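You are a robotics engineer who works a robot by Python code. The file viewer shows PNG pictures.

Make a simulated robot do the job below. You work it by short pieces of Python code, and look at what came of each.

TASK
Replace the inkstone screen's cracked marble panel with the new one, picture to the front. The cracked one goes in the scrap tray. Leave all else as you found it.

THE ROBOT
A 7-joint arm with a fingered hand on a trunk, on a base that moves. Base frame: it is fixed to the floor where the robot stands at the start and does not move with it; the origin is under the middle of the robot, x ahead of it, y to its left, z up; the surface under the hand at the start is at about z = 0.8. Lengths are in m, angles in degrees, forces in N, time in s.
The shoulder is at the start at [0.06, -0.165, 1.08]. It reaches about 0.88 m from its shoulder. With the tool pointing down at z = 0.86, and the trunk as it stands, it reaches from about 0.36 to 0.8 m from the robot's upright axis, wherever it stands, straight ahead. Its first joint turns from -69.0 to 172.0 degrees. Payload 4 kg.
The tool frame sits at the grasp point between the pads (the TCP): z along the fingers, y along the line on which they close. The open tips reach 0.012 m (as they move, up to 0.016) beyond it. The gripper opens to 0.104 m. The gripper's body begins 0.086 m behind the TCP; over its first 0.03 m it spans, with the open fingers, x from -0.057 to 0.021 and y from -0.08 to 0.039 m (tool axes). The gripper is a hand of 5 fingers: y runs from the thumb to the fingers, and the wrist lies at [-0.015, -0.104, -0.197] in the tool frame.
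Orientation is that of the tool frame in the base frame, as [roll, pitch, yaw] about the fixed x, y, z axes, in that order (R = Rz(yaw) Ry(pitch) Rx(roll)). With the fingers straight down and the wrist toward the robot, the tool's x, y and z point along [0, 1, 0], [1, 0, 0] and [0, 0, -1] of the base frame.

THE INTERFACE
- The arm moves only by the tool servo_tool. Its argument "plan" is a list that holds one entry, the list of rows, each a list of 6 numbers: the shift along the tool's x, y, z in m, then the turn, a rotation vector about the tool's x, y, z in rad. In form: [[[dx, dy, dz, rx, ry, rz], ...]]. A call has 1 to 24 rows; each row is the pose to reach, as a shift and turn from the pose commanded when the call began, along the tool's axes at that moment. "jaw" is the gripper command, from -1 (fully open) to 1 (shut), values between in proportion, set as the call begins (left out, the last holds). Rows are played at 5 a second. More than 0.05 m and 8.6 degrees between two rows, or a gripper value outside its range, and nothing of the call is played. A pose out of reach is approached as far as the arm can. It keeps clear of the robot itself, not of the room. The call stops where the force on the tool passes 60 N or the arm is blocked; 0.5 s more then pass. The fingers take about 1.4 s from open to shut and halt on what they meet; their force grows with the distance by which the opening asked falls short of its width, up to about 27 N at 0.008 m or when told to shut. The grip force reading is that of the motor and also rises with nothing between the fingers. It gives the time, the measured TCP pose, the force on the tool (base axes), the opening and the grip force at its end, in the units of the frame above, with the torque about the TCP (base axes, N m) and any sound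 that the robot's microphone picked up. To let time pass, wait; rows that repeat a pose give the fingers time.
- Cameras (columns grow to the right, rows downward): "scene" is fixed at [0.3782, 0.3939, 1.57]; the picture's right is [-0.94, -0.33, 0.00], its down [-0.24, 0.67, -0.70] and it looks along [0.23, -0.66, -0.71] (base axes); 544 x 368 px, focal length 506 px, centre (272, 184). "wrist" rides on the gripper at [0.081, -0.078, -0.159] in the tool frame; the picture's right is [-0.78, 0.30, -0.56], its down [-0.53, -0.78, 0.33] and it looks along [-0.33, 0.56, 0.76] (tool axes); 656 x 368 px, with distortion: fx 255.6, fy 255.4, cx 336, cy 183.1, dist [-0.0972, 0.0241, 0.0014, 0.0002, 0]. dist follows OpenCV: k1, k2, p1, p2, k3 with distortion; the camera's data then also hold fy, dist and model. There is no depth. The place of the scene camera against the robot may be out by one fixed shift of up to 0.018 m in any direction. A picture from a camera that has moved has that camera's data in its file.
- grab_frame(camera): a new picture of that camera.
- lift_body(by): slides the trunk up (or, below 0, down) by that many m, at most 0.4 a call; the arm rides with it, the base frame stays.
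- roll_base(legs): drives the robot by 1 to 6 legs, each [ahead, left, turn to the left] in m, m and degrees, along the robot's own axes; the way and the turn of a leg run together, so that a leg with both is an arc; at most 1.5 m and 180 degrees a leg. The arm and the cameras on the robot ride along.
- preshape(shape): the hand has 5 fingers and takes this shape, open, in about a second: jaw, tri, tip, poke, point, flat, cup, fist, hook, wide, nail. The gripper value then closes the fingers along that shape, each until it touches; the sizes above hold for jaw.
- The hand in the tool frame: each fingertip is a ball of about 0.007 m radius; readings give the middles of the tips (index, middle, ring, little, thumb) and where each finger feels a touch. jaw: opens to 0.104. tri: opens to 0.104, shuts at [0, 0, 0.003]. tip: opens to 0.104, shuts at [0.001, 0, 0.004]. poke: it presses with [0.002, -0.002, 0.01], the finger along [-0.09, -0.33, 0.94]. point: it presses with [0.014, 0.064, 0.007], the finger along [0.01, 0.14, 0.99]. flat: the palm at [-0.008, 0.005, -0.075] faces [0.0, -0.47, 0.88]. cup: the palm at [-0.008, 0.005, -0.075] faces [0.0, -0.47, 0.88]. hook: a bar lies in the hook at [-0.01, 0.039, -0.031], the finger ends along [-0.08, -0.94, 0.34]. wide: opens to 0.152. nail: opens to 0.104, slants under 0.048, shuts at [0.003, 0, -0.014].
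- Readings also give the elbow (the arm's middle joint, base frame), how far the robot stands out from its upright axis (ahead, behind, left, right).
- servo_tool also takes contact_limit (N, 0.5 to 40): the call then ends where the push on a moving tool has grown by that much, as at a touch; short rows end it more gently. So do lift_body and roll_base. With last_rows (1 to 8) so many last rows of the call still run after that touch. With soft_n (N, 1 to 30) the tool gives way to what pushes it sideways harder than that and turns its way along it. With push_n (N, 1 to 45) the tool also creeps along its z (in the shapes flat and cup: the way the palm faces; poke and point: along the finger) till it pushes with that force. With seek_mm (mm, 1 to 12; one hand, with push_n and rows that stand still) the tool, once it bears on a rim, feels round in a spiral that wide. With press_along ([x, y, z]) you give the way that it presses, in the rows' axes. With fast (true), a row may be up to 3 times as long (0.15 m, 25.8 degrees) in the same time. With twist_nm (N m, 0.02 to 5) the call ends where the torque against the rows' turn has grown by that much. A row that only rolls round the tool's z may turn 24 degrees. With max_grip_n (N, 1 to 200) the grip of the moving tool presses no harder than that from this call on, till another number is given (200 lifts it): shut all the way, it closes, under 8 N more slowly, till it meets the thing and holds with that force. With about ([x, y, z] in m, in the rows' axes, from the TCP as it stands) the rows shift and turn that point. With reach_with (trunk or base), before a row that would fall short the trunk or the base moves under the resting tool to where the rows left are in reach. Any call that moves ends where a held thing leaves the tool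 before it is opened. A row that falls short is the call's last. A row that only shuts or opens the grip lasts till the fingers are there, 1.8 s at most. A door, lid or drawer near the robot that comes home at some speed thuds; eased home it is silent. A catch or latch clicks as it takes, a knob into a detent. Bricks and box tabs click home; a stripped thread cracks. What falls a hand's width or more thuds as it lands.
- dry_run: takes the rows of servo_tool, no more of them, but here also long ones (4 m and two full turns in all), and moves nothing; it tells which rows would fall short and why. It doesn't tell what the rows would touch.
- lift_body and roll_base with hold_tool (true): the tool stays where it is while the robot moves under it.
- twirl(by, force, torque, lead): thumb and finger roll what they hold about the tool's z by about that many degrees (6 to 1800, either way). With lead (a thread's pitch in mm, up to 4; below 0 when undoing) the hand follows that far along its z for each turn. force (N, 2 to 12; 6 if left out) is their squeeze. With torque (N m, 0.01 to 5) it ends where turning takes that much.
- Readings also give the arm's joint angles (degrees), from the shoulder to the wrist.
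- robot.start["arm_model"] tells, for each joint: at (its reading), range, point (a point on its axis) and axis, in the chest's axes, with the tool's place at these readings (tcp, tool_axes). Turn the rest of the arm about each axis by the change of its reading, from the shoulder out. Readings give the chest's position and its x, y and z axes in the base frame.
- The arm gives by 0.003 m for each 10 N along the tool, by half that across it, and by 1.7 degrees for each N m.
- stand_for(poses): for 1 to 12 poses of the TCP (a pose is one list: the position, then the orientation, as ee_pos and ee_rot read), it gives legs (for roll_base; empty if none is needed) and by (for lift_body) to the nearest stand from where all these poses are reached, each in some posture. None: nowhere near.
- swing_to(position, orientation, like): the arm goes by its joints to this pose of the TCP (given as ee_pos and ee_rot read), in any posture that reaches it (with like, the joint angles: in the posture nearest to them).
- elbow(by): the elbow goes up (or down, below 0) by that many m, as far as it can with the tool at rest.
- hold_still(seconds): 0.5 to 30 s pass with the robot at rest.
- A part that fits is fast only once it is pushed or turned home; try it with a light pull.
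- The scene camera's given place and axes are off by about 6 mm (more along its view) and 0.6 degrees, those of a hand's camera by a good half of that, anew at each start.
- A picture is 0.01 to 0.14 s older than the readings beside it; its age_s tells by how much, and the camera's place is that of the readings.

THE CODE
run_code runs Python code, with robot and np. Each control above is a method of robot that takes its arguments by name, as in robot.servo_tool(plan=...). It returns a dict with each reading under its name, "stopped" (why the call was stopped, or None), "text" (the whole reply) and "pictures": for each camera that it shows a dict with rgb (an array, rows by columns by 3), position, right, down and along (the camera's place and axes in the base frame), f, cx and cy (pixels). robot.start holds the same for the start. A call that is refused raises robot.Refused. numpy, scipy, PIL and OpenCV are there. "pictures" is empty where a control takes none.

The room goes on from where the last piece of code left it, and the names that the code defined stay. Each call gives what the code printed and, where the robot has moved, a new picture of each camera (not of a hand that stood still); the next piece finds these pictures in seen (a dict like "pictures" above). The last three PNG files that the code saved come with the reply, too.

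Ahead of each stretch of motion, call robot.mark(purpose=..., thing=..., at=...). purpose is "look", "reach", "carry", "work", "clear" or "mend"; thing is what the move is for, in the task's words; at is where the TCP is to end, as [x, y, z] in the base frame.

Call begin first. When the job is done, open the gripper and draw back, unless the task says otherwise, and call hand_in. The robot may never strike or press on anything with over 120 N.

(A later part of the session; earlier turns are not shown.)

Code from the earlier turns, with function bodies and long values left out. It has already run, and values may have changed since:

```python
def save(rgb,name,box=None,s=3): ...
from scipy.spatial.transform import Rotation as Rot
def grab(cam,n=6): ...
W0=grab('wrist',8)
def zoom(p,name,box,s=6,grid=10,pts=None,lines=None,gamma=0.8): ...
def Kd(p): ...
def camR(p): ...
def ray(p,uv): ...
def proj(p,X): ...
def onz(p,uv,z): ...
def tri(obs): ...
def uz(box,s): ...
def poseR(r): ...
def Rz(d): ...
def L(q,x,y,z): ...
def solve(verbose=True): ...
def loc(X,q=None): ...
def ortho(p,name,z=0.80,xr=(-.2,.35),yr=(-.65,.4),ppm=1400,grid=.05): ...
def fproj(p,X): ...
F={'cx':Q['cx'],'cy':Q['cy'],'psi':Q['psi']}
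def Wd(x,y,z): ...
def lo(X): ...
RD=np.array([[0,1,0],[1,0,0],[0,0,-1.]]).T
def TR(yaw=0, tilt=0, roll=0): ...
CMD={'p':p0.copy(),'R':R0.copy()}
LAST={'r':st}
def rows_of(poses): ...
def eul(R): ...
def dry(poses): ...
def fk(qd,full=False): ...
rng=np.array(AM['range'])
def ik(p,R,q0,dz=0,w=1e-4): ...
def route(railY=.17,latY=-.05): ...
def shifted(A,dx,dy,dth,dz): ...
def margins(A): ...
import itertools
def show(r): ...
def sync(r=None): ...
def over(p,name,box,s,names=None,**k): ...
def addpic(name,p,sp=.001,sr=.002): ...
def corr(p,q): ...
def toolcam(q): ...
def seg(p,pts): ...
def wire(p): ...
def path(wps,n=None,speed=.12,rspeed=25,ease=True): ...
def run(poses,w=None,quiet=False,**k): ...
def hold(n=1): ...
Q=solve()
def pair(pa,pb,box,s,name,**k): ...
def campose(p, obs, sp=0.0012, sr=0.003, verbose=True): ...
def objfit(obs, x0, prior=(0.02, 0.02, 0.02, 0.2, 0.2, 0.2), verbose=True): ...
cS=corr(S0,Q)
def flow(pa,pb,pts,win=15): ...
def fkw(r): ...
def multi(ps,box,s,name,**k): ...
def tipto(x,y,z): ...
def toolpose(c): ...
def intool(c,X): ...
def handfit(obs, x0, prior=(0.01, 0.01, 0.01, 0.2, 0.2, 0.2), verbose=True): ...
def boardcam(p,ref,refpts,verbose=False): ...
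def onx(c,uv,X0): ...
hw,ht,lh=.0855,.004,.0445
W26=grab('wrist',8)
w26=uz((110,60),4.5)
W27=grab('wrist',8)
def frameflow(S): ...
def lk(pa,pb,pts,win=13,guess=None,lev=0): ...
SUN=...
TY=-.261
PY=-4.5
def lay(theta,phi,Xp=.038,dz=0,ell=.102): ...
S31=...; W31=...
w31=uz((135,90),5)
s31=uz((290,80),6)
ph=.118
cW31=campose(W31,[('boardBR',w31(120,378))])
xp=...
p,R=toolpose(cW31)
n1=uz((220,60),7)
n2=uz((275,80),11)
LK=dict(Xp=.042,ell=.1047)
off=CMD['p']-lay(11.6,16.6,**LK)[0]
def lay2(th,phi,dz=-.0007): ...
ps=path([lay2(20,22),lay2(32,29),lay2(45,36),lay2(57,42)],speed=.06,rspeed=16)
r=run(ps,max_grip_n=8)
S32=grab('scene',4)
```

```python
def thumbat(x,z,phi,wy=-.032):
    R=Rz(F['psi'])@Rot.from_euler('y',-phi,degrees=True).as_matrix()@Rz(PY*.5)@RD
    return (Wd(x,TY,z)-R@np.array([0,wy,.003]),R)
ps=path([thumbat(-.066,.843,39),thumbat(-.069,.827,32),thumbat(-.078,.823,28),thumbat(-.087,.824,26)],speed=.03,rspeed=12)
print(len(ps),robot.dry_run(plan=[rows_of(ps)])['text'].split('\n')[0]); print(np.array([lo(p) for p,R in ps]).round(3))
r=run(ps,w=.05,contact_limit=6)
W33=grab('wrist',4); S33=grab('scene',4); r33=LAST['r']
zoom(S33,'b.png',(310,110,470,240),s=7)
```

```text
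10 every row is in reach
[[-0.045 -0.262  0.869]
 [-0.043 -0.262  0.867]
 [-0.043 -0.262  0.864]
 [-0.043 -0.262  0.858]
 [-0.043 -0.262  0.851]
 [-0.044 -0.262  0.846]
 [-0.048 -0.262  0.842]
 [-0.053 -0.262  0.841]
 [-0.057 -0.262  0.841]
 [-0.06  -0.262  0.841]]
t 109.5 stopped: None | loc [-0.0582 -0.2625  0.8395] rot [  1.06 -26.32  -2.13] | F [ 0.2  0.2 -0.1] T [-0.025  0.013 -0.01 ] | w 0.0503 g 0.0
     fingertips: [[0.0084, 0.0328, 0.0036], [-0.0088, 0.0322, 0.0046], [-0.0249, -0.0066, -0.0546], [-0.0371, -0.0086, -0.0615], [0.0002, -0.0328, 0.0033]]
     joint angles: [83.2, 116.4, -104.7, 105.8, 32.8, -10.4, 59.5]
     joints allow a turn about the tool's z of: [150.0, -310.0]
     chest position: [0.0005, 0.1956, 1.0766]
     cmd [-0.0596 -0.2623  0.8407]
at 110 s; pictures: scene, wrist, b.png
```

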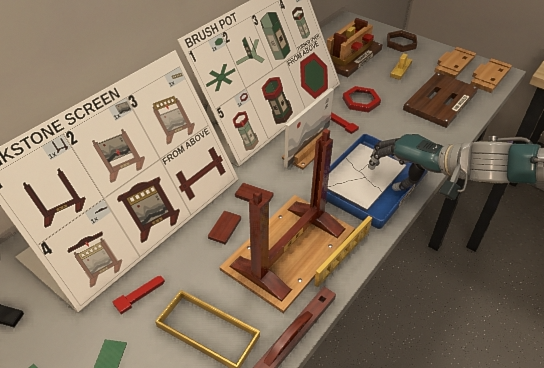

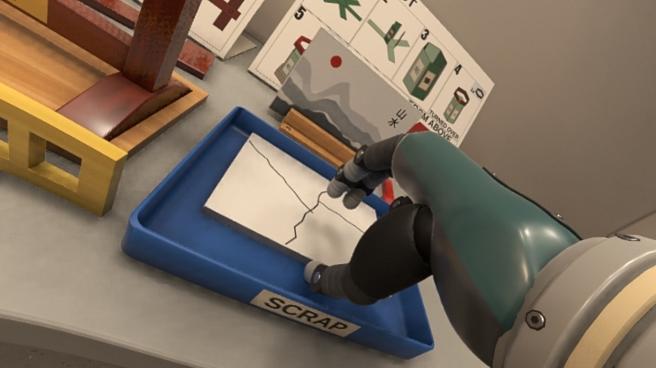

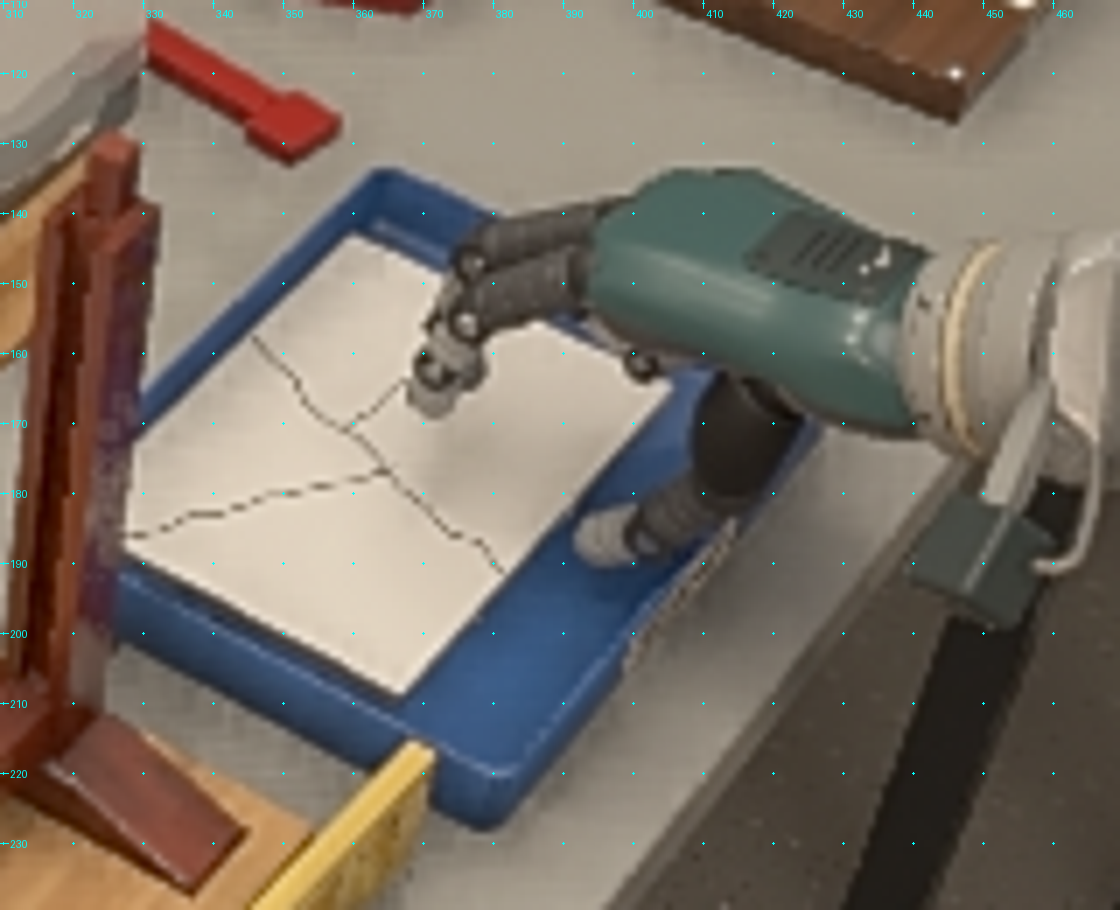

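```python
NEWP=(.1415,-.2590)
robot.mark(purpose='reach',thing="the new marble panel",at=list(map(float,Wd(*NEWP,.915))))
ps=path([(Wd(-.052,-.262,.875),TR(tilt=22,yaw=-1.5)),(Wd(.02,-.261,.95),TR(tilt=9)),(Wd(.10,-.26,.968),TR(tilt=1)),(Wd(.139,-.259,.958),TR()),(Wd(*NEWP,.938),TR())],speed=.12)
t=robot.dry_run(plan=[rows_of(ps+[(Wd(*NEWP,.915),TR()),(Wd(*NEWP,.96),TR())])])['text'].split('\n')[0]; print(len(ps),t)
if t.startswith('every'):
    r=run(ps,w=.04)
    W34=grab('wrist',8); S34=grab('scene',6); r34=LAST['r']; print('elbow',lo(r['elbow']))
    zoom(W34,'a.png',(150,120,450,330),s=5)
```

```text
15 every row is in reach
t 113.3 stopped: None | loc [ 0.145  -0.2602  0.9384] rot [ 0.5  -0.1   0.08] | F [0.1 0.3 0.5] T [-0.006 -0.013 -0.02 ] | w 0.0383 g 0.1
     fingertips: [[0.0076, 0.0284, 0.0036], [-0.0098, 0.027, 0.0036], [-0.0249, -0.0066, -0.0546], [-0.0371, -0.0086, -0.0615], [0.0, -0.0281, 0.0028]]
     joint angles: [-56.6, 137.8, -28.4, 38.1, 30.7, 46.2, 135.0]
     joints allow a turn about the tool's z of: [20.0, -10.0]
     chest position: [0.0025, 0.1962, 1.0768]
     cmd [ 0.1415 -0.259   0.938 ]
elbow [-0.2326 -0.1069  1.1986]
at 113 s; pictures: scene, wrist, a.png
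```

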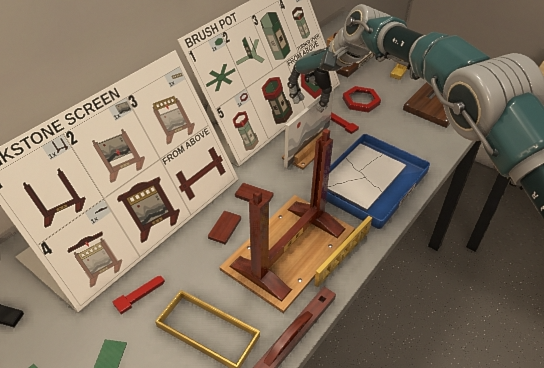

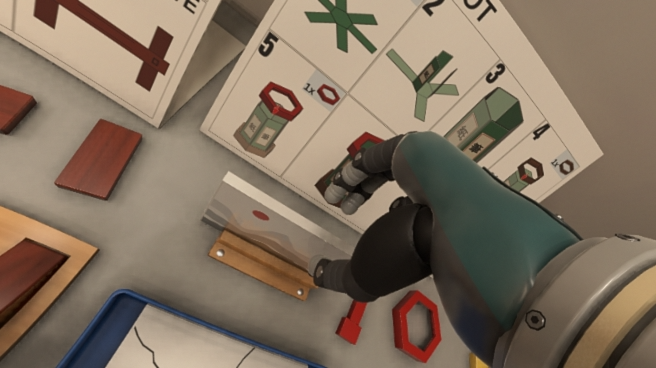

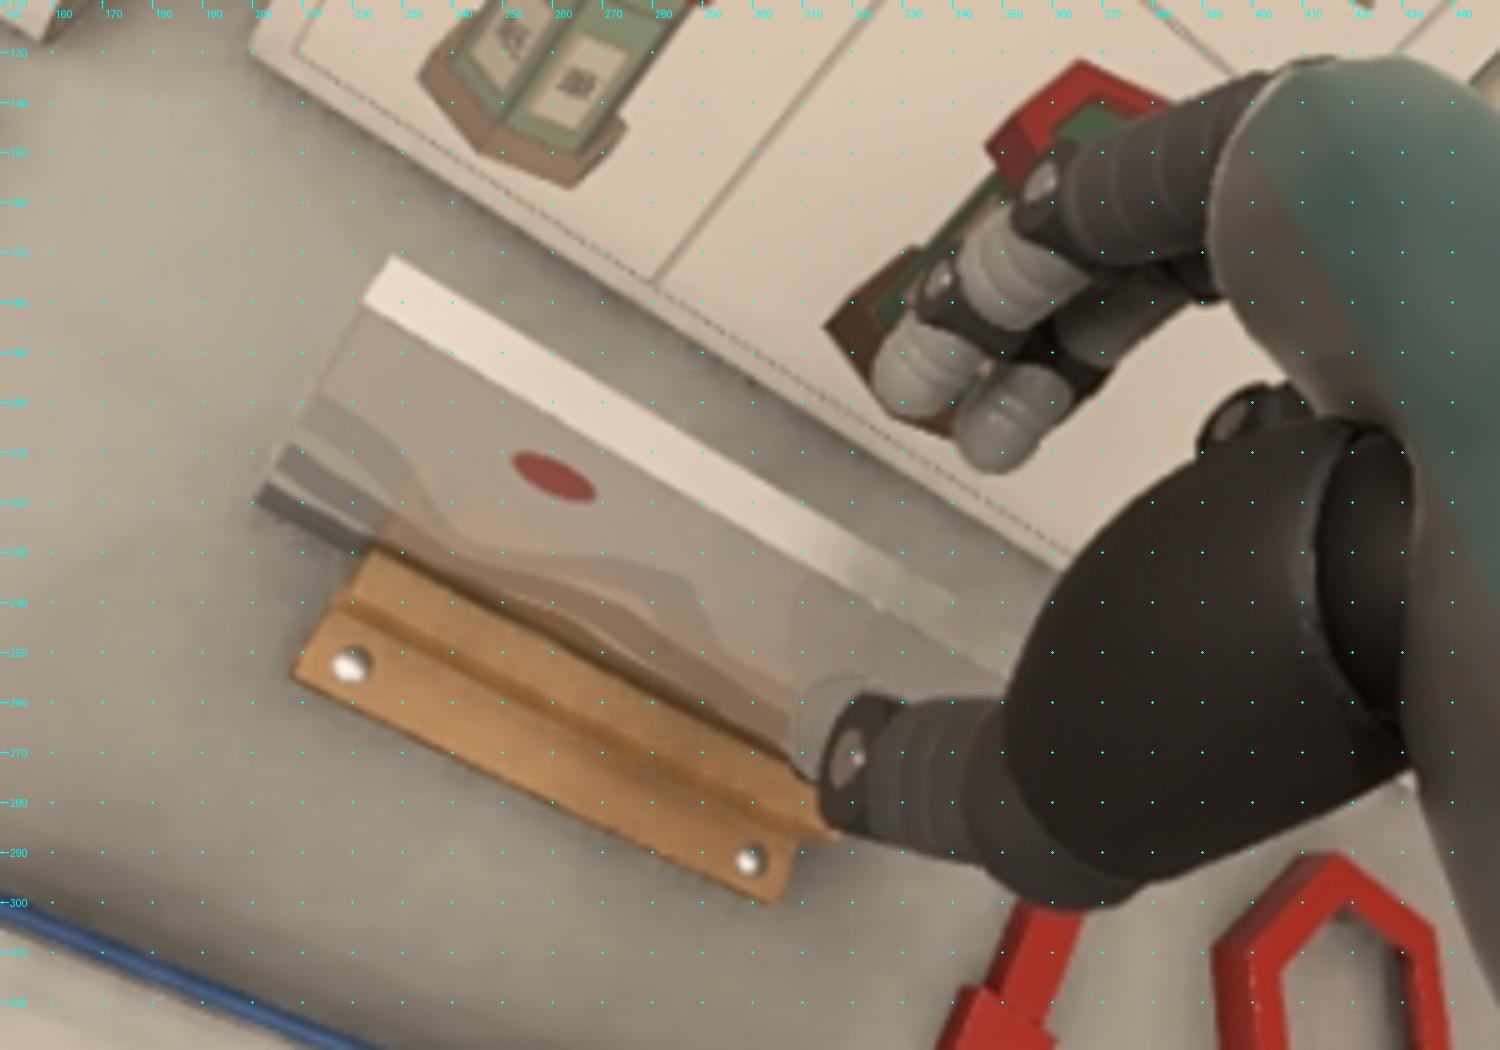

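```python
w34=uz((150,120),5)
xh=handfit([((ht,hw,0),w34(392,255),.4),((-ht,hw,0),w34(362,299),.4),((-ht,hw,-ph),w34(254,503),.5),(SUN,w34(554,477),.4)],[0,0,-.012,0,0,0],prior=(.01,.01,.01,.005,.01,.02))
cW34=corr(W34,Q)
xn=objfit([(cW34,(ht,hw,0),w34(392,255),.4),(cW34,(-ht,hw,0),w34(362,299),.4),(cW34,(-ht,hw,-ph),w34(254,503),.5),(cW34,SUN,w34(554,477),.4),
  (cS,(ht,hw,0),n2(115,487),.5),(cS,(-ht,hw,0),n2(145,507),.5),(cS,SUN,n2(262,497),.4),(cS,(-ht,-hw,0),n2(648,103),.6),(cS,(ht,-hw,0),n2(620,87),.6),(cS,(-ht,hw,-ph),n2(135,962),.8)],[.137,-.26,.925,0,0,0])
p,R=toolpose(cW34); print('tool by camera',loc(p))
# the cracked panel, as gripped in its seat, for comparison
xh0=handfit([(SUN,(268.3,205.3),.4),((-ht,.080,0),w26(575,476)+lk(W26,W27,[(270.2,201.7)])[0],.8)],[0,0,.012,0,0,0],prior=(.0005,.0005,.01,.005,.005,.005))
A=[(Wd(*NEWP,.915),TR()),(Wd(*NEWP,.96),TR()),(Wd(.12,-.24,1.05),TR()),(Wd(.08,-.17,1.13),TR(yaw=-2)),(Wd(.03,-.05,1.16),TR(yaw=-4)),(Wd(.004,0,1.155),TR(yaw=-4.5)),(Wd(.004,0,1.10),TR(yaw=-4.5)),(Wd(.004,0,1.05),TR(yaw=-4.5)),(Wd(.004,0,1.0),TR(yaw=-4.5)),(Wd(.004,0,.96),TR(yaw=-4.5))]
print(robot.dry_run(plan=[rows_of(A)])['text'])
```

```text
pos [-0.0037 -0.0017 -0.011 ] ± [0.0009 0.0002 0.0016] rot [-0.57  0.16 -0.41] ± [0.19 0.28 0.51]  res [ 0.8  0.1 -0.2  0.7 -1.5 -1.   0.2 -0.3]
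pos [ 0.1404 -0.2603  0.9276] ± [0.0005 0.0002 0.0006] rot [-0.62  0.05 -0.55] ± [0.23 0.27 0.32] 
 res [ 0.6 -0.3 -0.5  0.3 -0.7 -0.4  0.5  0.1 -0.3  1.2  0.4  0.7 -0.5 -0.2  0.8 -0.9  0.1 -0.6 -0.3  0.8]
tool by camera [ 0.1447 -0.2587  0.9375]
pos [-0.0005 -0.0002  0.0059] ± [0.0005 0.0003 0.0012] rot [-0.06  0.12  0.05] ± [0.28 0.28 0.27]  res [-0.3 -1.6  0.5  1.7]
would fall short: row 5, 6, 7, 8, 9, 10 (row 5: joint 2, 7 at its end (1 is at the shoulder); short by 0.102 m and 2.0 degrees; another posture of the arm reaches the last pose; with reach_with the robot looks for a place from which the rows are in reach)
fingertips at the last pose, as now bent (base frame): [[0.563, -0.178, 0.957], [0.556, -0.194, 0.957], [0.518, -0.195, 1.016], [0.512, -0.206, 1.023], [0.508, -0.164, 0.958]]
at 113 s; pictures: scene, wrist
```

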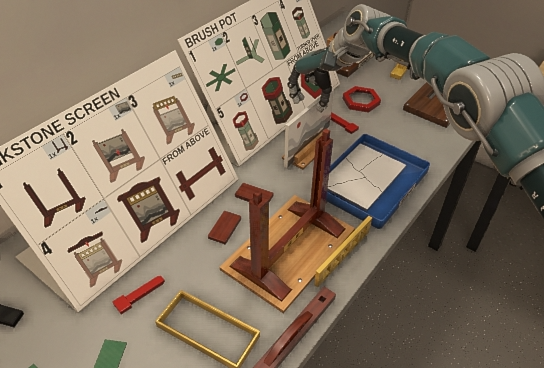

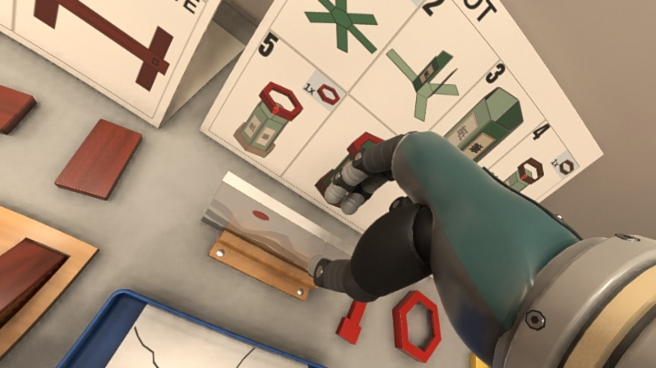

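```python
res=[]
for X,z,tl,yw in itertools.product((.10,.05,0.),(.965,),(15,25,35,45),(-12,0,12)):
    V=[(Wd(.139,-.259,.958),TR(tilt=tl*.15)),(Wd(X,-.26,z),TR(tilt=tl,yaw=yw)),(Wd(min(X+.02,.11),-.26,.97),TR(tilt=0)),(Wd(.139,-.259,.958),TR())]
    try: t=robot.dry_run(plan=[rows_of(V+A)])['text'].split('\n')[0]
    except robot.Refused as ex: t=str(ex)
    res.append((X,z,tl,yw,t)); print(X,z,tl,yw,t[:100])
```

```text
0.1 0.965 15 -12 would fall short: row 9, 10, 11, 12, 13, 14 (row 9: joint 2, 7 at its end (1 is at the shoulder); sh
0.1 0.965 15 0 would fall short: row 9, 10, 11, 12, 13, 14 (row 9: joint 2, 7 at its end (1 is at the shoulder); sh
0.1 0.965 15 12 would fall short: row 9, 10, 11, 12, 13, 14 (row 9: joint 2, 7 at its end (1 is at the shoulder); sh
0.1 0.965 25 -12 would fall short: row 9, 10, 11, 12, 13, 14 (row 9: joint 2, 7 at its end (1 is at the shoulder); sh
0.1 0.965 25 0 would fall short: row 9, 10, 11, 12, 13, 14 (row 9: joint 2, 7 at its end (1 is at the shoulder); sh
0.1 0.965 25 12 would fall short: row 9, 10, 11, 12, 13, 14 (row 9: joint 2, 7 at its end (1 is at the shoulder); sh
0.1 0.965 35 -12 would fall short: row 9, 10, 11, 12, 13, 14 (row 9: joint 2, 7 at its end (1 is at the shoulder); sh
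0.1 0.965 35 0 would fall short: row 9, 10, 11, 12, 13, 14 (row 9: joint 2, 7 at its end (1 is at the shoulder); sh
0.1 0.965 35 12 would fall short: row 9, 10, 11, 12, 13, 14 (row 9: joint 2, 7 at its end (1 is at the shoulder); sh
0.1 0.965 45 -12 would fall short: row 9, 10, 11, 12, 13, 14 (row 9: joint 2, 7 at its end (1 is at the shoulder); sh
0.1 0.965 45 0 would fall short: row 9, 10, 11, 12, 13, 14 (row 9: joint 2, 7 at its end (1 is at the shoulder); sh
0.1 0.965 45 12 would fall short: row 9, 10, 11, 12, 13, 14 (row 9: joint 2, 7 at its end (1 is at the shoulder); sh
0.05 0.965 15 -12 would fall short: row 9, 10, 11, 12, 13, 14 (row 9: joint 2, 7 at its end (1 is at the shoulder); sh
0.05 0.965 15 0 would fall short: row 9, 10, 11, 12, 13, 14 (row 9: joint 2, 7 at its end (1 is at the shoulder); sh
0.05 0.965 15 12 would fall short: row 9, 10, 11, 12, 13, 14 (row 9: joint 2, 7 at its end (1 is at the shoulder); sh
0.05 0.965 25 -12 would fall short: row 9, 10, 11, 12, 13, 14 (row 9: joint 2, 7 at its end (1 is at the shoulder); sh
0.05 0.965 25 0 would fall short: row 9, 10, 11, 12, 13, 14 (row 9: joint 2, 7 at its end (1 is at the shoulder); sh
0.05 0.965 25 12 would fall short: row 9, 10, 11, 12, 13, 14 (row 9: joint 2, 7 at its end (1 is at the shoulder); sh
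0.05 0.965 35 -12 would fall short: row 9, 10, 11, 12, 13, 14 (row 9: joint 2, 7 at its end (1 is at the shoulder); sh
0.05 0.965 35 0 would fall short: row 9, 10, 11, 12, 13, 14 (row 9: joint 2, 7 at its end (1 is at the shoulder); sh
0.05 0.965 35 12 would fall short: row 9, 10, 11, 12, 13, 14 (row 9: joint 2, 7 at its end (1 is at the shoulder); sh
0.05 0.965 45 -12 would fall short: row 9, 10, 11, 12, 13, 14 (row 9: joint 2, 7 at its end (1 is at the shoulder); sh
0.05 0.965 45 0 would fall short: row 9, 10, 11, 12, 13, 14 (row 9: joint 2, 7 at its end (1 is at the shoulder); sh
0.05 0.965 45 12 would fall short: row 9, 10, 11, 12, 13, 14 (row 9: joint 2, 7 at its end (1 is at the shoulder); sh
0.0 0.965 15 -12 would fall short: row 9, 10, 11, 12, 13, 14 (row 9: joint 2, 7 at its end (1 is at the shoulder); sh
0.0 0.965 15 0 would fall short: row 9, 10, 11, 12, 13, 14 (row 9: joint 2, 7 at its end (1 is at the shoulder); sh
0.0 0.965 15 12 would fall short: row 9, 10, 11, 12, 13, 14 (row 9: joint 2, 7 at its end (1 is at the shoulder); sh
0.0 0.965 25 -12 would fall short: row 9, 10, 11, 12, 13, 14 (row 9: joint 2, 7 at its end (1 is at the shoulder); sh
0.0 0.965 25 0 would fall short: row 9, 10, 11, 12, 13, 14 (row 9: joint 2, 7 at its end (1 is at the shoulder); sh
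0.0 0.965 25 12 would fall short: row 9, 10, 11, 12, 13, 14 (row 9: joint 2, 7 at its end (1 is at the shoulder); sh
0.0 0.965 35 -12 would fall short: row 9, 10, 11, 12, 13, 14 (row 9: joint 2, 7 at its end (1 is at the shoulder); sh
0.0 0.965 35 0 would fall short: row 9, 10, 11, 12, 13, 14 (row 9: joint 2, 7 at its end (1 is at the shoulder); sh
0.0 0.965 35 12 would fall short: row 9, 10, 11, 12, 13, 14 (row 9: joint 2, 7 at its end (1 is at the shoulder); sh
0.0 0.965 45 -12 would fall short: row 9, 10, 11, 12, 13, 14 (row 9: joint 2, 7 at its end (1 is at the shoulder); sh
0.0 0.965 45 0 would fall short: row 9, 10, 11, 12, 13, 14 (row 9: joint 2, 7 at its end (1 is at the shoulder); sh
0.0 0.965 45 12 would fall short: row 9, 10, 11, 12, 13, 14 (row 9: joint 2, 7 at its end (1 is at the shoulder); sh
at 113 s; pictures: scene, wrist
```

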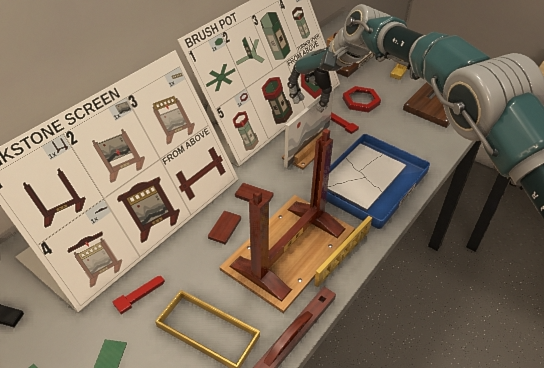

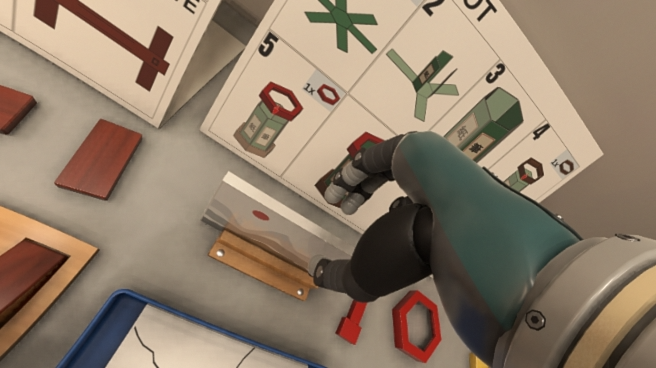

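```python
CH=np.array(LAST['r']['chest position']); CA=np.array(LAST['r']['chest axes']).T
qnow=np.array(LAST['r']['joint angles'])
def fkW(q):
    p,R,pts=fk(q,True); return CA@p+CH,CA@R,pts@CA.T+CH
def sols(p,R,n=150,seed=0):
    rs=np.random.RandomState(seed); out=[]
    for i in range(n):
        q0=rs.uniform(rng[:,0],rng[:,1]); q,e_=ik(p,R,q0,w=1e-6)
        if e_<1e-3: out.append(q)
    return np.array(out)
print(fkW(qnow)[0]-LAST['r']['ee_pos'])
for nm,pose in (('pregrasp',(Wd(.14,-.259,.96),TR())),('over screen',(Wd(.004,0,1.155),TR(yaw=-4.5)))):
    S_=sols(*pose,n=90); print(nm)
    S_=S_[np.lexsort((S_[:,0],np.sign(S_[:,5])))]
    for q in S_[::max(1,len(S_)//22)]: print('  ',q.round(0),lo(fkW(q)[2][3]).round(2))
```

```text
[-0.0014  0.0048  0.0034]
pregrasp
   [-65. 115.  60.  36. 111. -57. -14.] [-0.27 -0.19  1.13]
   [-65. 116.  58.  36. 112. -57. -14.] [-0.27 -0.19  1.14]
   [-57. 119.  37.  36. 128. -53. -17.] [-0.27 -0.18  1.16]
   [ -53.  135.  -20.   36. -164.  -47.  -39.] [-0.24 -0.12  1.2 ]
   [-52. 124.  13.  36. 152. -49. -24.] [-0.26 -0.16  1.18]
   [-52. 126.   7.  36. 159. -48. -26.] [-0.26 -0.16  1.19]
   [-52. 127.   3.  36. 164. -47. -28.] [-0.26 -0.15  1.19]
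   [ 74.  50.   5.  36.  24. -83. -25.] [-0.23 -0.13  1.04]
   [ 74.  55. -12.  36.  40. -80. -20.] [-0.24 -0.15  1.04]
   [ 75.  47.  16.  36.  13. -84. -29.] [-0.22 -0.12  1.04]
   [ 78.  60. -30.  36.  55. -76. -17.] [-0.25 -0.17  1.06]
   [ 79.  40.  35.  36.  -7. -84. -36.] [-0.2  -0.09  1.04]
   [ 82.  37.  45.  36. -19. -83. -40.] [-0.19 -0.08  1.05]
   [ 84.  36.  50.  36. -25. -82. -42.] [-0.19 -0.07  1.06]
   [ 90.  33.  64.  36. -42. -79. -47.] [-0.19 -0.05  1.08]
   [ 94.  66. -73.  36.  83. -67. -13.] [-0.27 -0.19  1.09]
   [111.  32. 111.  36. -97. -62. -54.] [-0.2  -0.06  1.17]
   [ 122.   39.  140.   36. -136.  -51.  -48.] [-0.23 -0.09  1.2 ]
   [-60. 117.  45.  36. -58.  54. 164.] [-0.27 -0.18  1.15]
   [-52. 132. -13.  36.   5.  47. 145.] [-0.25 -0.13  1.2 ]
   [ 81.  38.  42.  36. 164.  84. 141.] [-0.2  -0.08  1.05]
   [ 89.  34.  62.  36. 142.  80. 134.] [-0.19 -0.06  1.08]
   [  91.   65.  -67.   36. -101.   68.  167.] [-0.26 -0.19  1.09]
   [ 96.  31.  79.  36. 121.  74. 129.] [-0.19 -0.05  1.11]
   [100.  31.  87.  36. 112.  72. 127.] [-0.19 -0.05  1.13]
   [102.  66. -92.  36. -86.  63. 167.] [-0.27 -0.19  1.11]
   [104.  31.  97.  36. 100.  68. 126.] [-0.19 -0.05  1.14]
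   [ 108.   66. -105.   36.  -79.   60.  167.] [-0.27 -0.19  1.12]
   [ 114.   65. -118.   36.  -70.   58.  166.] [-0.27 -0.19  1.13]
   [115.  34. 123.  36.  68.  57. 127.] [-0.21 -0.07  1.18]
   [122.  39. 142.  36.  42.  51. 133.] [-0.23 -0.09  1.2 ]
   [124.  41. 147.  36.  35.  49. 135.] [-0.23 -0.1   1.2 ]
over screen
   [ -66.  116.  107.   90.   73. -103.   41.] [-0.27 -0.19  1.15]
   [-35. 117.  64.  90.  87. -89.  44.] [-0.32 -0.2   1.21]
   [-22. 122.  45.  90.  95. -80.  44.] [-0.34 -0.19  1.25]
   [-17. 125.  37.  90.  99. -76.  43.] [-0.35 -0.19  1.27]
   [-11. 131.  25.  90. 106. -69.  42.] [-0.37 -0.17  1.3 ]
   [ -6. 146.   5.  90. 126. -54.  33.] [-0.4  -0.12  1.35]
   [  93.   57.  -41.   90.   58. -115.   35.] [-0.24 -0.15  1.1 ]
   [  93.   57.  -41.   90.   58. -115.   35.] [-0.24 -0.15  1.1 ]
   [  97.  -10.   48.   90.  -64. -110.  -43.] [-0.21  0.2   1.13]
   [113. -20.  71.  90. -84. -92. -49.] [-0.26  0.23  1.21]
   [ 137.  -20.  104.   90. -107.  -68.  -46.] [-0.33  0.21  1.31]
   [  -6.  147.    3.   90.  -53.   53. -147.] [-0.4  -0.11  1.36]
   [  93.   57.  -41.   90. -122.  115. -145.] [-0.24 -0.15  1.1 ]
   [ 93.  -7.  42.  89. 122. 115. 140.] [-0.2   0.18  1.11]
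   [ 95.  -8.  44.  89. 119. 113. 138.] [-0.2   0.19  1.12]
   [100. -13.  53.  89. 111. 106. 135.] [-0.22  0.21  1.15]
   [105. -16.  60.  89. 105. 100. 133.] [-0.24  0.22  1.17]
   [ 110.   63.  -67.   90. -110.  105. -139.] [-0.27 -0.18  1.14]
   [ 119.   64.  -80.   90. -105.  101. -138.] [-0.28 -0.19  1.16]
   [131. -21.  96.  89.  79.  74. 132.] [-0.31  0.23  1.29]
   [ 145.   63. -116.   89.  -93.   88. -136.] [-0.32 -0.2   1.21]
   [156. -11. 132.  89.  44.  49. 147.] [-0.38  0.14  1.38]
at 113 s; pictures: none, as the robot has not moved
```

```python
HP=np.array([[0,-.035,.012],[0,.035,.012],[.024,.045,-.05],[-.058,.045,-.05],[.1,-.078,-.14],[.1,-.1,-.18],[-.057,-.08,-.1],[.021,-.08,-.1]])
pA=(Wd(.138,-.259,.985),TR())
qA,_=ik(*pA,qnow); 
for like in ([-55,120,30,40,135,-52,-18],[-60,116,50,40,115,-56,-12]):
  qB,e_=ik(Wd(.14,-.259,.975),TR(),np.array(like,float)); print(qA.round(0),qB.round(0),e_)
  for s in np.linspace(0,1,9):
    p,R,pts=fkW(qA+(qB-qA)*s); H=np.array([lo(p+R@h_) for h_ in HP])
    print(round(s,2),lo(p).round(3),'minz',H[:,2].min().round(3),'maxX',H[:,0].max().round(3),'maxY',H[:,1].max().round(3),'elbow',lo(pts[3]).round(2),'wrist',lo(pts[5]).round(2))
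# the card behind: bottom edge and top corner
print(loc(tri([(cS,(179.5,38.5)),(corr(W0,Q),(445.5,36))])[0]), loc(tri([(cS,(238,165.5)),(corr(W0,Q),(325,135))])[0]))
# reach of the later route from that posture, by my model
qq=qB.copy()
for p,R in A: qq,e_=ik(p,R,qq); print(lo(p).round(2),qq.round(0),round(e_,4))
```

```text
[-54. 139. -31.  35.  29.  51. 138.] [-55. 121.  30.  35. 135. -53. -19.] 1.8799826500307608e-06
0.0 [ 0.138 -0.259  0.985] minz 0.973 maxX 0.183 maxY -0.159 elbow [-0.24 -0.11  1.21] wrist [ 0.03 -0.27  1.18]
0.12 [ 0.198 -0.251  1.016] minz 0.993 maxX 0.235 maxY -0.156 elbow [-0.24 -0.11  1.2 ] wrist [ 0.04 -0.27  1.17]
0.25 [ 0.236 -0.267  1.053] minz 1.024 maxX 0.272 maxY -0.157 elbow [-0.24 -0.12  1.2 ] wrist [ 0.04 -0.27  1.16]
0.38 [ 0.25  -0.301  1.078] minz 1.047 maxX 0.284 maxY -0.16 elbow [-0.25 -0.13  1.19] wrist [ 0.04 -0.27  1.16]
0.5 [ 0.241 -0.339  1.079] minz 1.047 maxX 0.274 maxY -0.167 elbow [-0.25 -0.14  1.19] wrist [ 0.04 -0.27  1.15]
0.62 [ 0.219 -0.361  1.054] minz 1.025 maxX 0.252 maxY -0.173 elbow [-0.25 -0.15  1.18] wrist [ 0.04 -0.26  1.15]
0.75 [ 0.192 -0.354  1.017] minz 0.993 maxX 0.228 maxY -0.172 elbow [-0.26 -0.16  1.18] wrist [ 0.04 -0.27  1.16]
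0.88 [ 0.165 -0.317  0.985] minz 0.968 maxX 0.209 maxY -0.164 elbow [-0.26 -0.17  1.17] wrist [ 0.04 -0.27  1.16]
1.0 [ 0.14  -0.259  0.975] minz 0.963 maxX 0.185 maxY -0.159 elbow [-0.27 -0.17  1.17] wrist [ 0.04 -0.27  1.17]
[-54. 139. -31.  35.  29.  51. 138.] [-61. 117.  51.  35. 117. -57. -16.] 3.276960505289519e-06
0.0 [ 0.138 -0.259  0.985] minz 0.973 maxX 0.183 maxY -0.159 elbow [-0.24 -0.11  1.21] wrist [ 0.03 -0.27  1.18]
0.12 [ 0.2   -0.245  1.007] minz 0.985 maxX 0.237 maxY -0.152 elbow [-0.24 -0.12  1.2 ] wrist [ 0.04 -0.27  1.16]
0.25 [ 0.241 -0.254  1.039] minz 1.01 maxX 0.277 maxY -0.149 elbow [-0.24 -0.13  1.19] wrist [ 0.05 -0.26  1.15]
0.38 [ 0.258 -0.284  1.061] minz 1.029 maxX 0.292 maxY -0.148 elbow [-0.24 -0.14  1.18] wrist [ 0.05 -0.26  1.14]
0.5 [ 0.252 -0.319  1.062] minz 1.03 maxX 0.285 maxY -0.152 elbow [-0.25 -0.14  1.17] wrist [ 0.05 -0.25  1.14]
0.62 [ 0.23  -0.342  1.039] minz 1.01 maxX 0.263 maxY -0.158 elbow [-0.25 -0.15  1.17] wrist [ 0.05 -0.25  1.14]
0.75 [ 0.201 -0.339  1.006] minz 0.982 maxX 0.237 maxY -0.16 elbow [-0.26 -0.16  1.16] wrist [ 0.05 -0.26  1.15]
0.88 [ 0.171 -0.308  0.98 ] minz 0.963 maxX 0.214 maxY -0.157 elbow [-0.26 -0.17  1.15] wrist [ 0.04 -0.26  1.16]
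1.0 [ 0.14  -0.259  0.975] minz 0.963 maxX 0.185 maxY -0.159 elbow [-0.27 -0.18  1.15] wrist [ 0.04 -0.27  1.17]
[ 0.3691 -0.1177  1.0682] [ 0.2264 -0.1148  0.8081]
[ 0.14 -0.26  0.91] [-66. 116.  48.  38. 122. -50. -16.] 0.0
[ 0.14 -0.26  0.96] [-61. 117.  48.  36. 120. -55. -16.] 0.0
[ 0.12 -0.24  1.05] [-46. 118.  44.  42. 112. -64.  -9.] 0.0
[ 0.08 -0.17  1.13] [-29. 118.  41.  59. 101. -73.   9.] 0.0
[ 0.03 -0.05  1.16] [-21. 121.  41.  81.  97. -78.  33.] 0.0
[ 0.   -0.    1.15] [-20. 123.  41.  90.  96. -79.  44.] 0.0
[ 0.  -0.   1.1] [-21. 119.  39.  97.  91. -75.  48.] 0.0
[ 0.   -0.    1.05] [-23. 115.  36. 102.  86. -71.  52.] 0.0
[ 0. -0.  1.] [-26. 112.  34. 106.  80. -67.  57.] 0.0
[ 0.   -0.    0.96] [-30. 111.  32. 108.  76. -63.  60.] 0.0
at 113 s; pictures: none, as the robot has not moved
```

```python
robot.mark(purpose='mend',thing="the arm's posture, to reach the new marble panel and the screen",at=list(map(float,Wd(.141,-.26,.975))))
r=run(path([(Wd(.137,-.259,.985),TR())],speed=.1),quiet=True); print(r['joint angles'])
tgt=Wd(.141,-.26,.975)
r=robot.swing_to(position=list(map(float,tgt)),orientation=list(map(float,eul(TR()))),like=[-55,121,30,35,135,-53,-19]); show(r)
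CMD['p'],CMD['R']=tgt,TR()
print(robot.dry_run(plan=[rows_of(A)])['text'])
```

```text
[-51.1, 139.4, -31.8, 38.3, 28.5, 50.1, 137.3]
t 119.1 stopped: None | loc [ 0.1419 -0.2597  0.9754] rot [ 0.    0.   -0.02] | F [ 0.3 -0.8 -0.4] T [0.   0.   0.01] | w 0.0384 g 0.1
     fingertips: [[0.0076, 0.0284, 0.0036], [-0.0098, 0.027, 0.0036], [-0.0249, -0.0066, -0.0546], [-0.0371, -0.0086, -0.0615], [0.0, -0.0281, 0.0028]]
     joint angles: [-53.6, 120.1, 31.0, 37.0, 131.4, -52.8, -17.4]
     chest position: [0.0031, 0.1952, 1.0806]
every row is in reach
fingertips at the last pose, as now bent (base frame): [[0.563, -0.178, 0.956], [0.555, -0.194, 0.956], [0.518, -0.195, 1.015], [0.512, -0.206, 1.022], [0.508, -0.164, 0.957]]
at 119 s; pictures: scene, wrist
```

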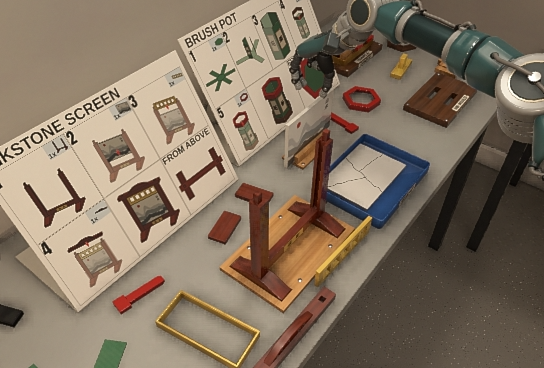

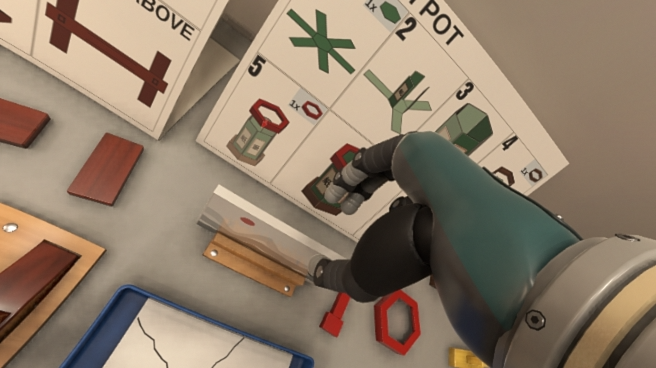

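```python
NEWP=(.1408,-.2598)
robot.mark(purpose='reach',thing="the new marble panel",at=list(map(float,Wd(*NEWP,.9135))))
r=run(path([(Wd(*NEWP,.9135),TR(yaw=-.4))],speed=.08),w=.028)
W35=grab('wrist',8); r35=LAST['r']
zoom(W35,'a.png',(150,120,450,330),s=5)
```

```text
t 120.4 stopped: None | loc [ 0.1413 -0.2599  0.9122] rot [ 0.1   0.1  -0.72] | F [-0.3  0.1 -0.5] T [-0.032 -0.    -0.01 ] | w 0.0255 g 0.1
     fingertips: [[0.008, 0.0211, 0.004], [-0.0083, 0.0213, 0.0037], [-0.0249, -0.0066, -0.0546], [-0.037, -0.0088, -0.0613], [-0.0002, -0.0217, 0.0032]]
     joint angles: [-59.2, 117.6, 31.7, 41.1, 131.8, -45.5, -16.3]
     joints allow a turn about the tool's z of: [70.0, -10.0]
     chest position: [0.0031, 0.1952, 1.0806]
     cmd [ 0.1408 -0.2598  0.9135]
at 120 s; pictures: scene, wrist, a.png
```

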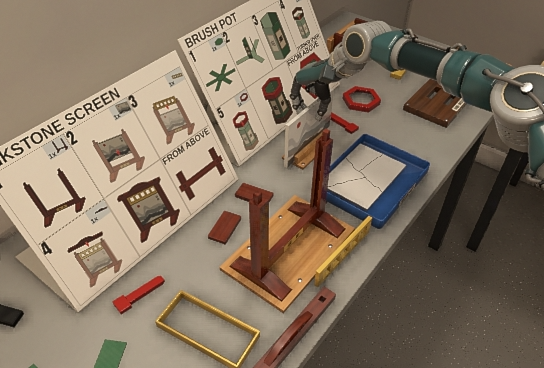

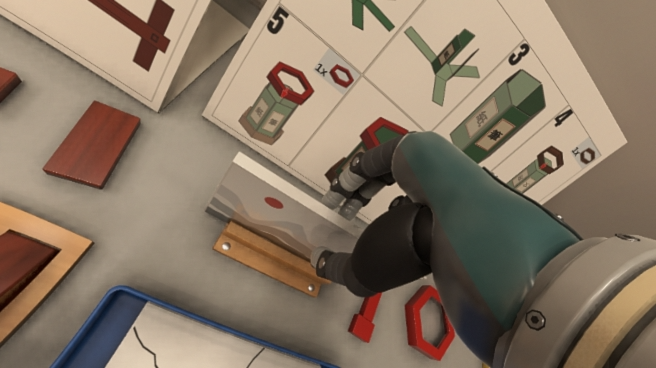

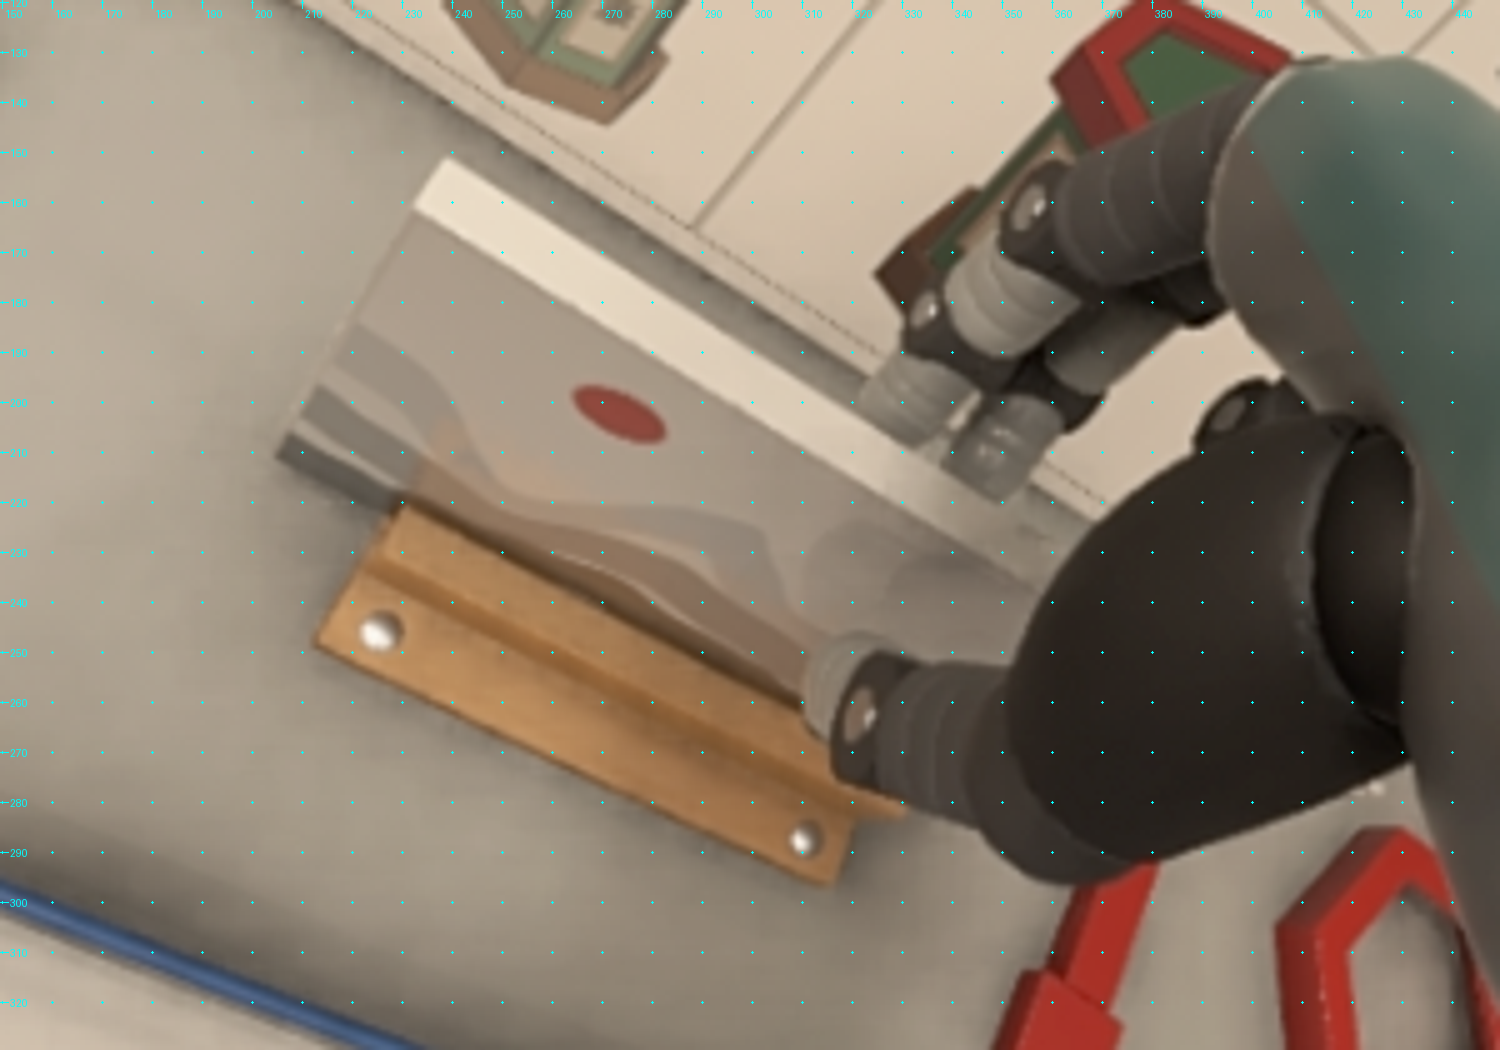

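```python
xh=handfit([((ht,hw,0),w34(445,156),.4),((-ht,hw,0),w34(413,206),.4),((-ht,hw,-ph),w34(275,456),.5),(SUN,w34(619,414),.4)],[0,0,.014,0,0,0],prior=(.01,.01,.001,.005,.01,.02))
dx=float(np.clip(xh[0]+.0015,-.002,.002)); dy=float(np.clip(xh[1]+.0003,-.002,.002)); print(dx,dy)
NEWP=(NEWP[0]+dx,NEWP[1]+dy)
r=run([(Wd(*NEWP,.9135),TR(yaw=-.4))]*3,w=0,max_grip_n=14)
```

```text
pos [-0.0008 -0.0009  0.0143] ± [0.0007 0.0001 0.0008] rot [-0.43 -0.16 -0.14] ± [0.18 0.25 0.49]  res [ 1.   0.7 -0.3 -0.  -1.1 -0.5 -0.1 -0.5]
0.000719800221424675 -0.000595819839764784
t 122.7 stopped: None | loc [ 0.1415 -0.2616  0.9113] rot [ 0.    0.1  -0.52] | F [0.3 0.9 0.6] T [ 0.003 -0.041  0.   ] | w 0.0031 g 13.8
     mean force: [0.0, 0.45, 0.15]
     fingertips: [[0.0081, 0.0083, 0.0041], [-0.0085, 0.0083, 0.0045], [-0.0241, -0.0067, -0.0638], [-0.0379, -0.0059, -0.0687], [0.0004, -0.0104, 0.0027]]
     touch: [[0.008, 0.003, 0.0047], [-0.0093, 0.0022, 0.0038], -, -, [0.0, -0.0046, 0.0026]]
     joint angles: [-59.2, 117.5, 31.8, 41.0, 131.8, -45.6, -16.5]
     joints allow a turn about the tool's z of: [70.0, -10.0]
     chest position: [0.0036, 0.1948, 1.0806]
     cmd [ 0.1415 -0.2604  0.9135]
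at 123 s; pictures: scene, wrist
```

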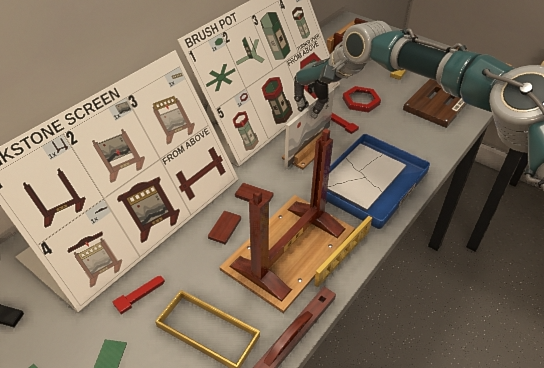

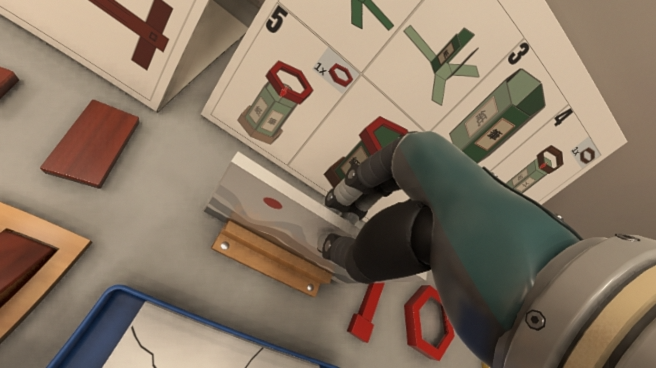

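```python
robot.mark(purpose='carry',thing="the new marble panel",at=list(map(float,Wd(.003,0,1.15))))
r=run([(Wd(*NEWP,.9135+dz),TR(yaw=-.4)) for dz in (.002,.007,.015,.025,.035,.043)])
W36=grab('wrist',6); print(lk(W35,W36,[w34(619,414)],win=21,lev=1))
zoom(W36,'a.png',(150,120,450,330),s=5)
```

```text
t 124.8 stopped: None | loc [ 0.1416 -0.2595  0.9573] rot [ 0.    0.2  -0.52] | F [ 0.3 -0.5 -3.7] T [ 0.016 -0.047 -0.01 ] | w 0.0031 g 14.2
     fingertips: [[0.0081, 0.0083, 0.0041], [-0.0085, 0.0083, 0.0045], [-0.0249, -0.0035, -0.0659], [-0.0369, -0.0055, -0.0702], [0.0004, -0.0104, 0.0027]]
     touch: [[0.0077, 0.0035, 0.0043], [-0.0089, 0.0027, 0.004], -, -, [0.0, -0.0048, 0.0032]]
     joint angles: [-54.8, 119.0, 31.7, 38.8, 130.1, -50.8, -16.0]
     joints allow a turn about the tool's z of: [70.0, -10.0]
     chest position: [0.0035, 0.1961, 1.0778]
     cmd [ 0.1415 -0.2604  0.9565]
[[-1.0867  0.0642]]
at 125 s; pictures: scene, wrist, a.png
```

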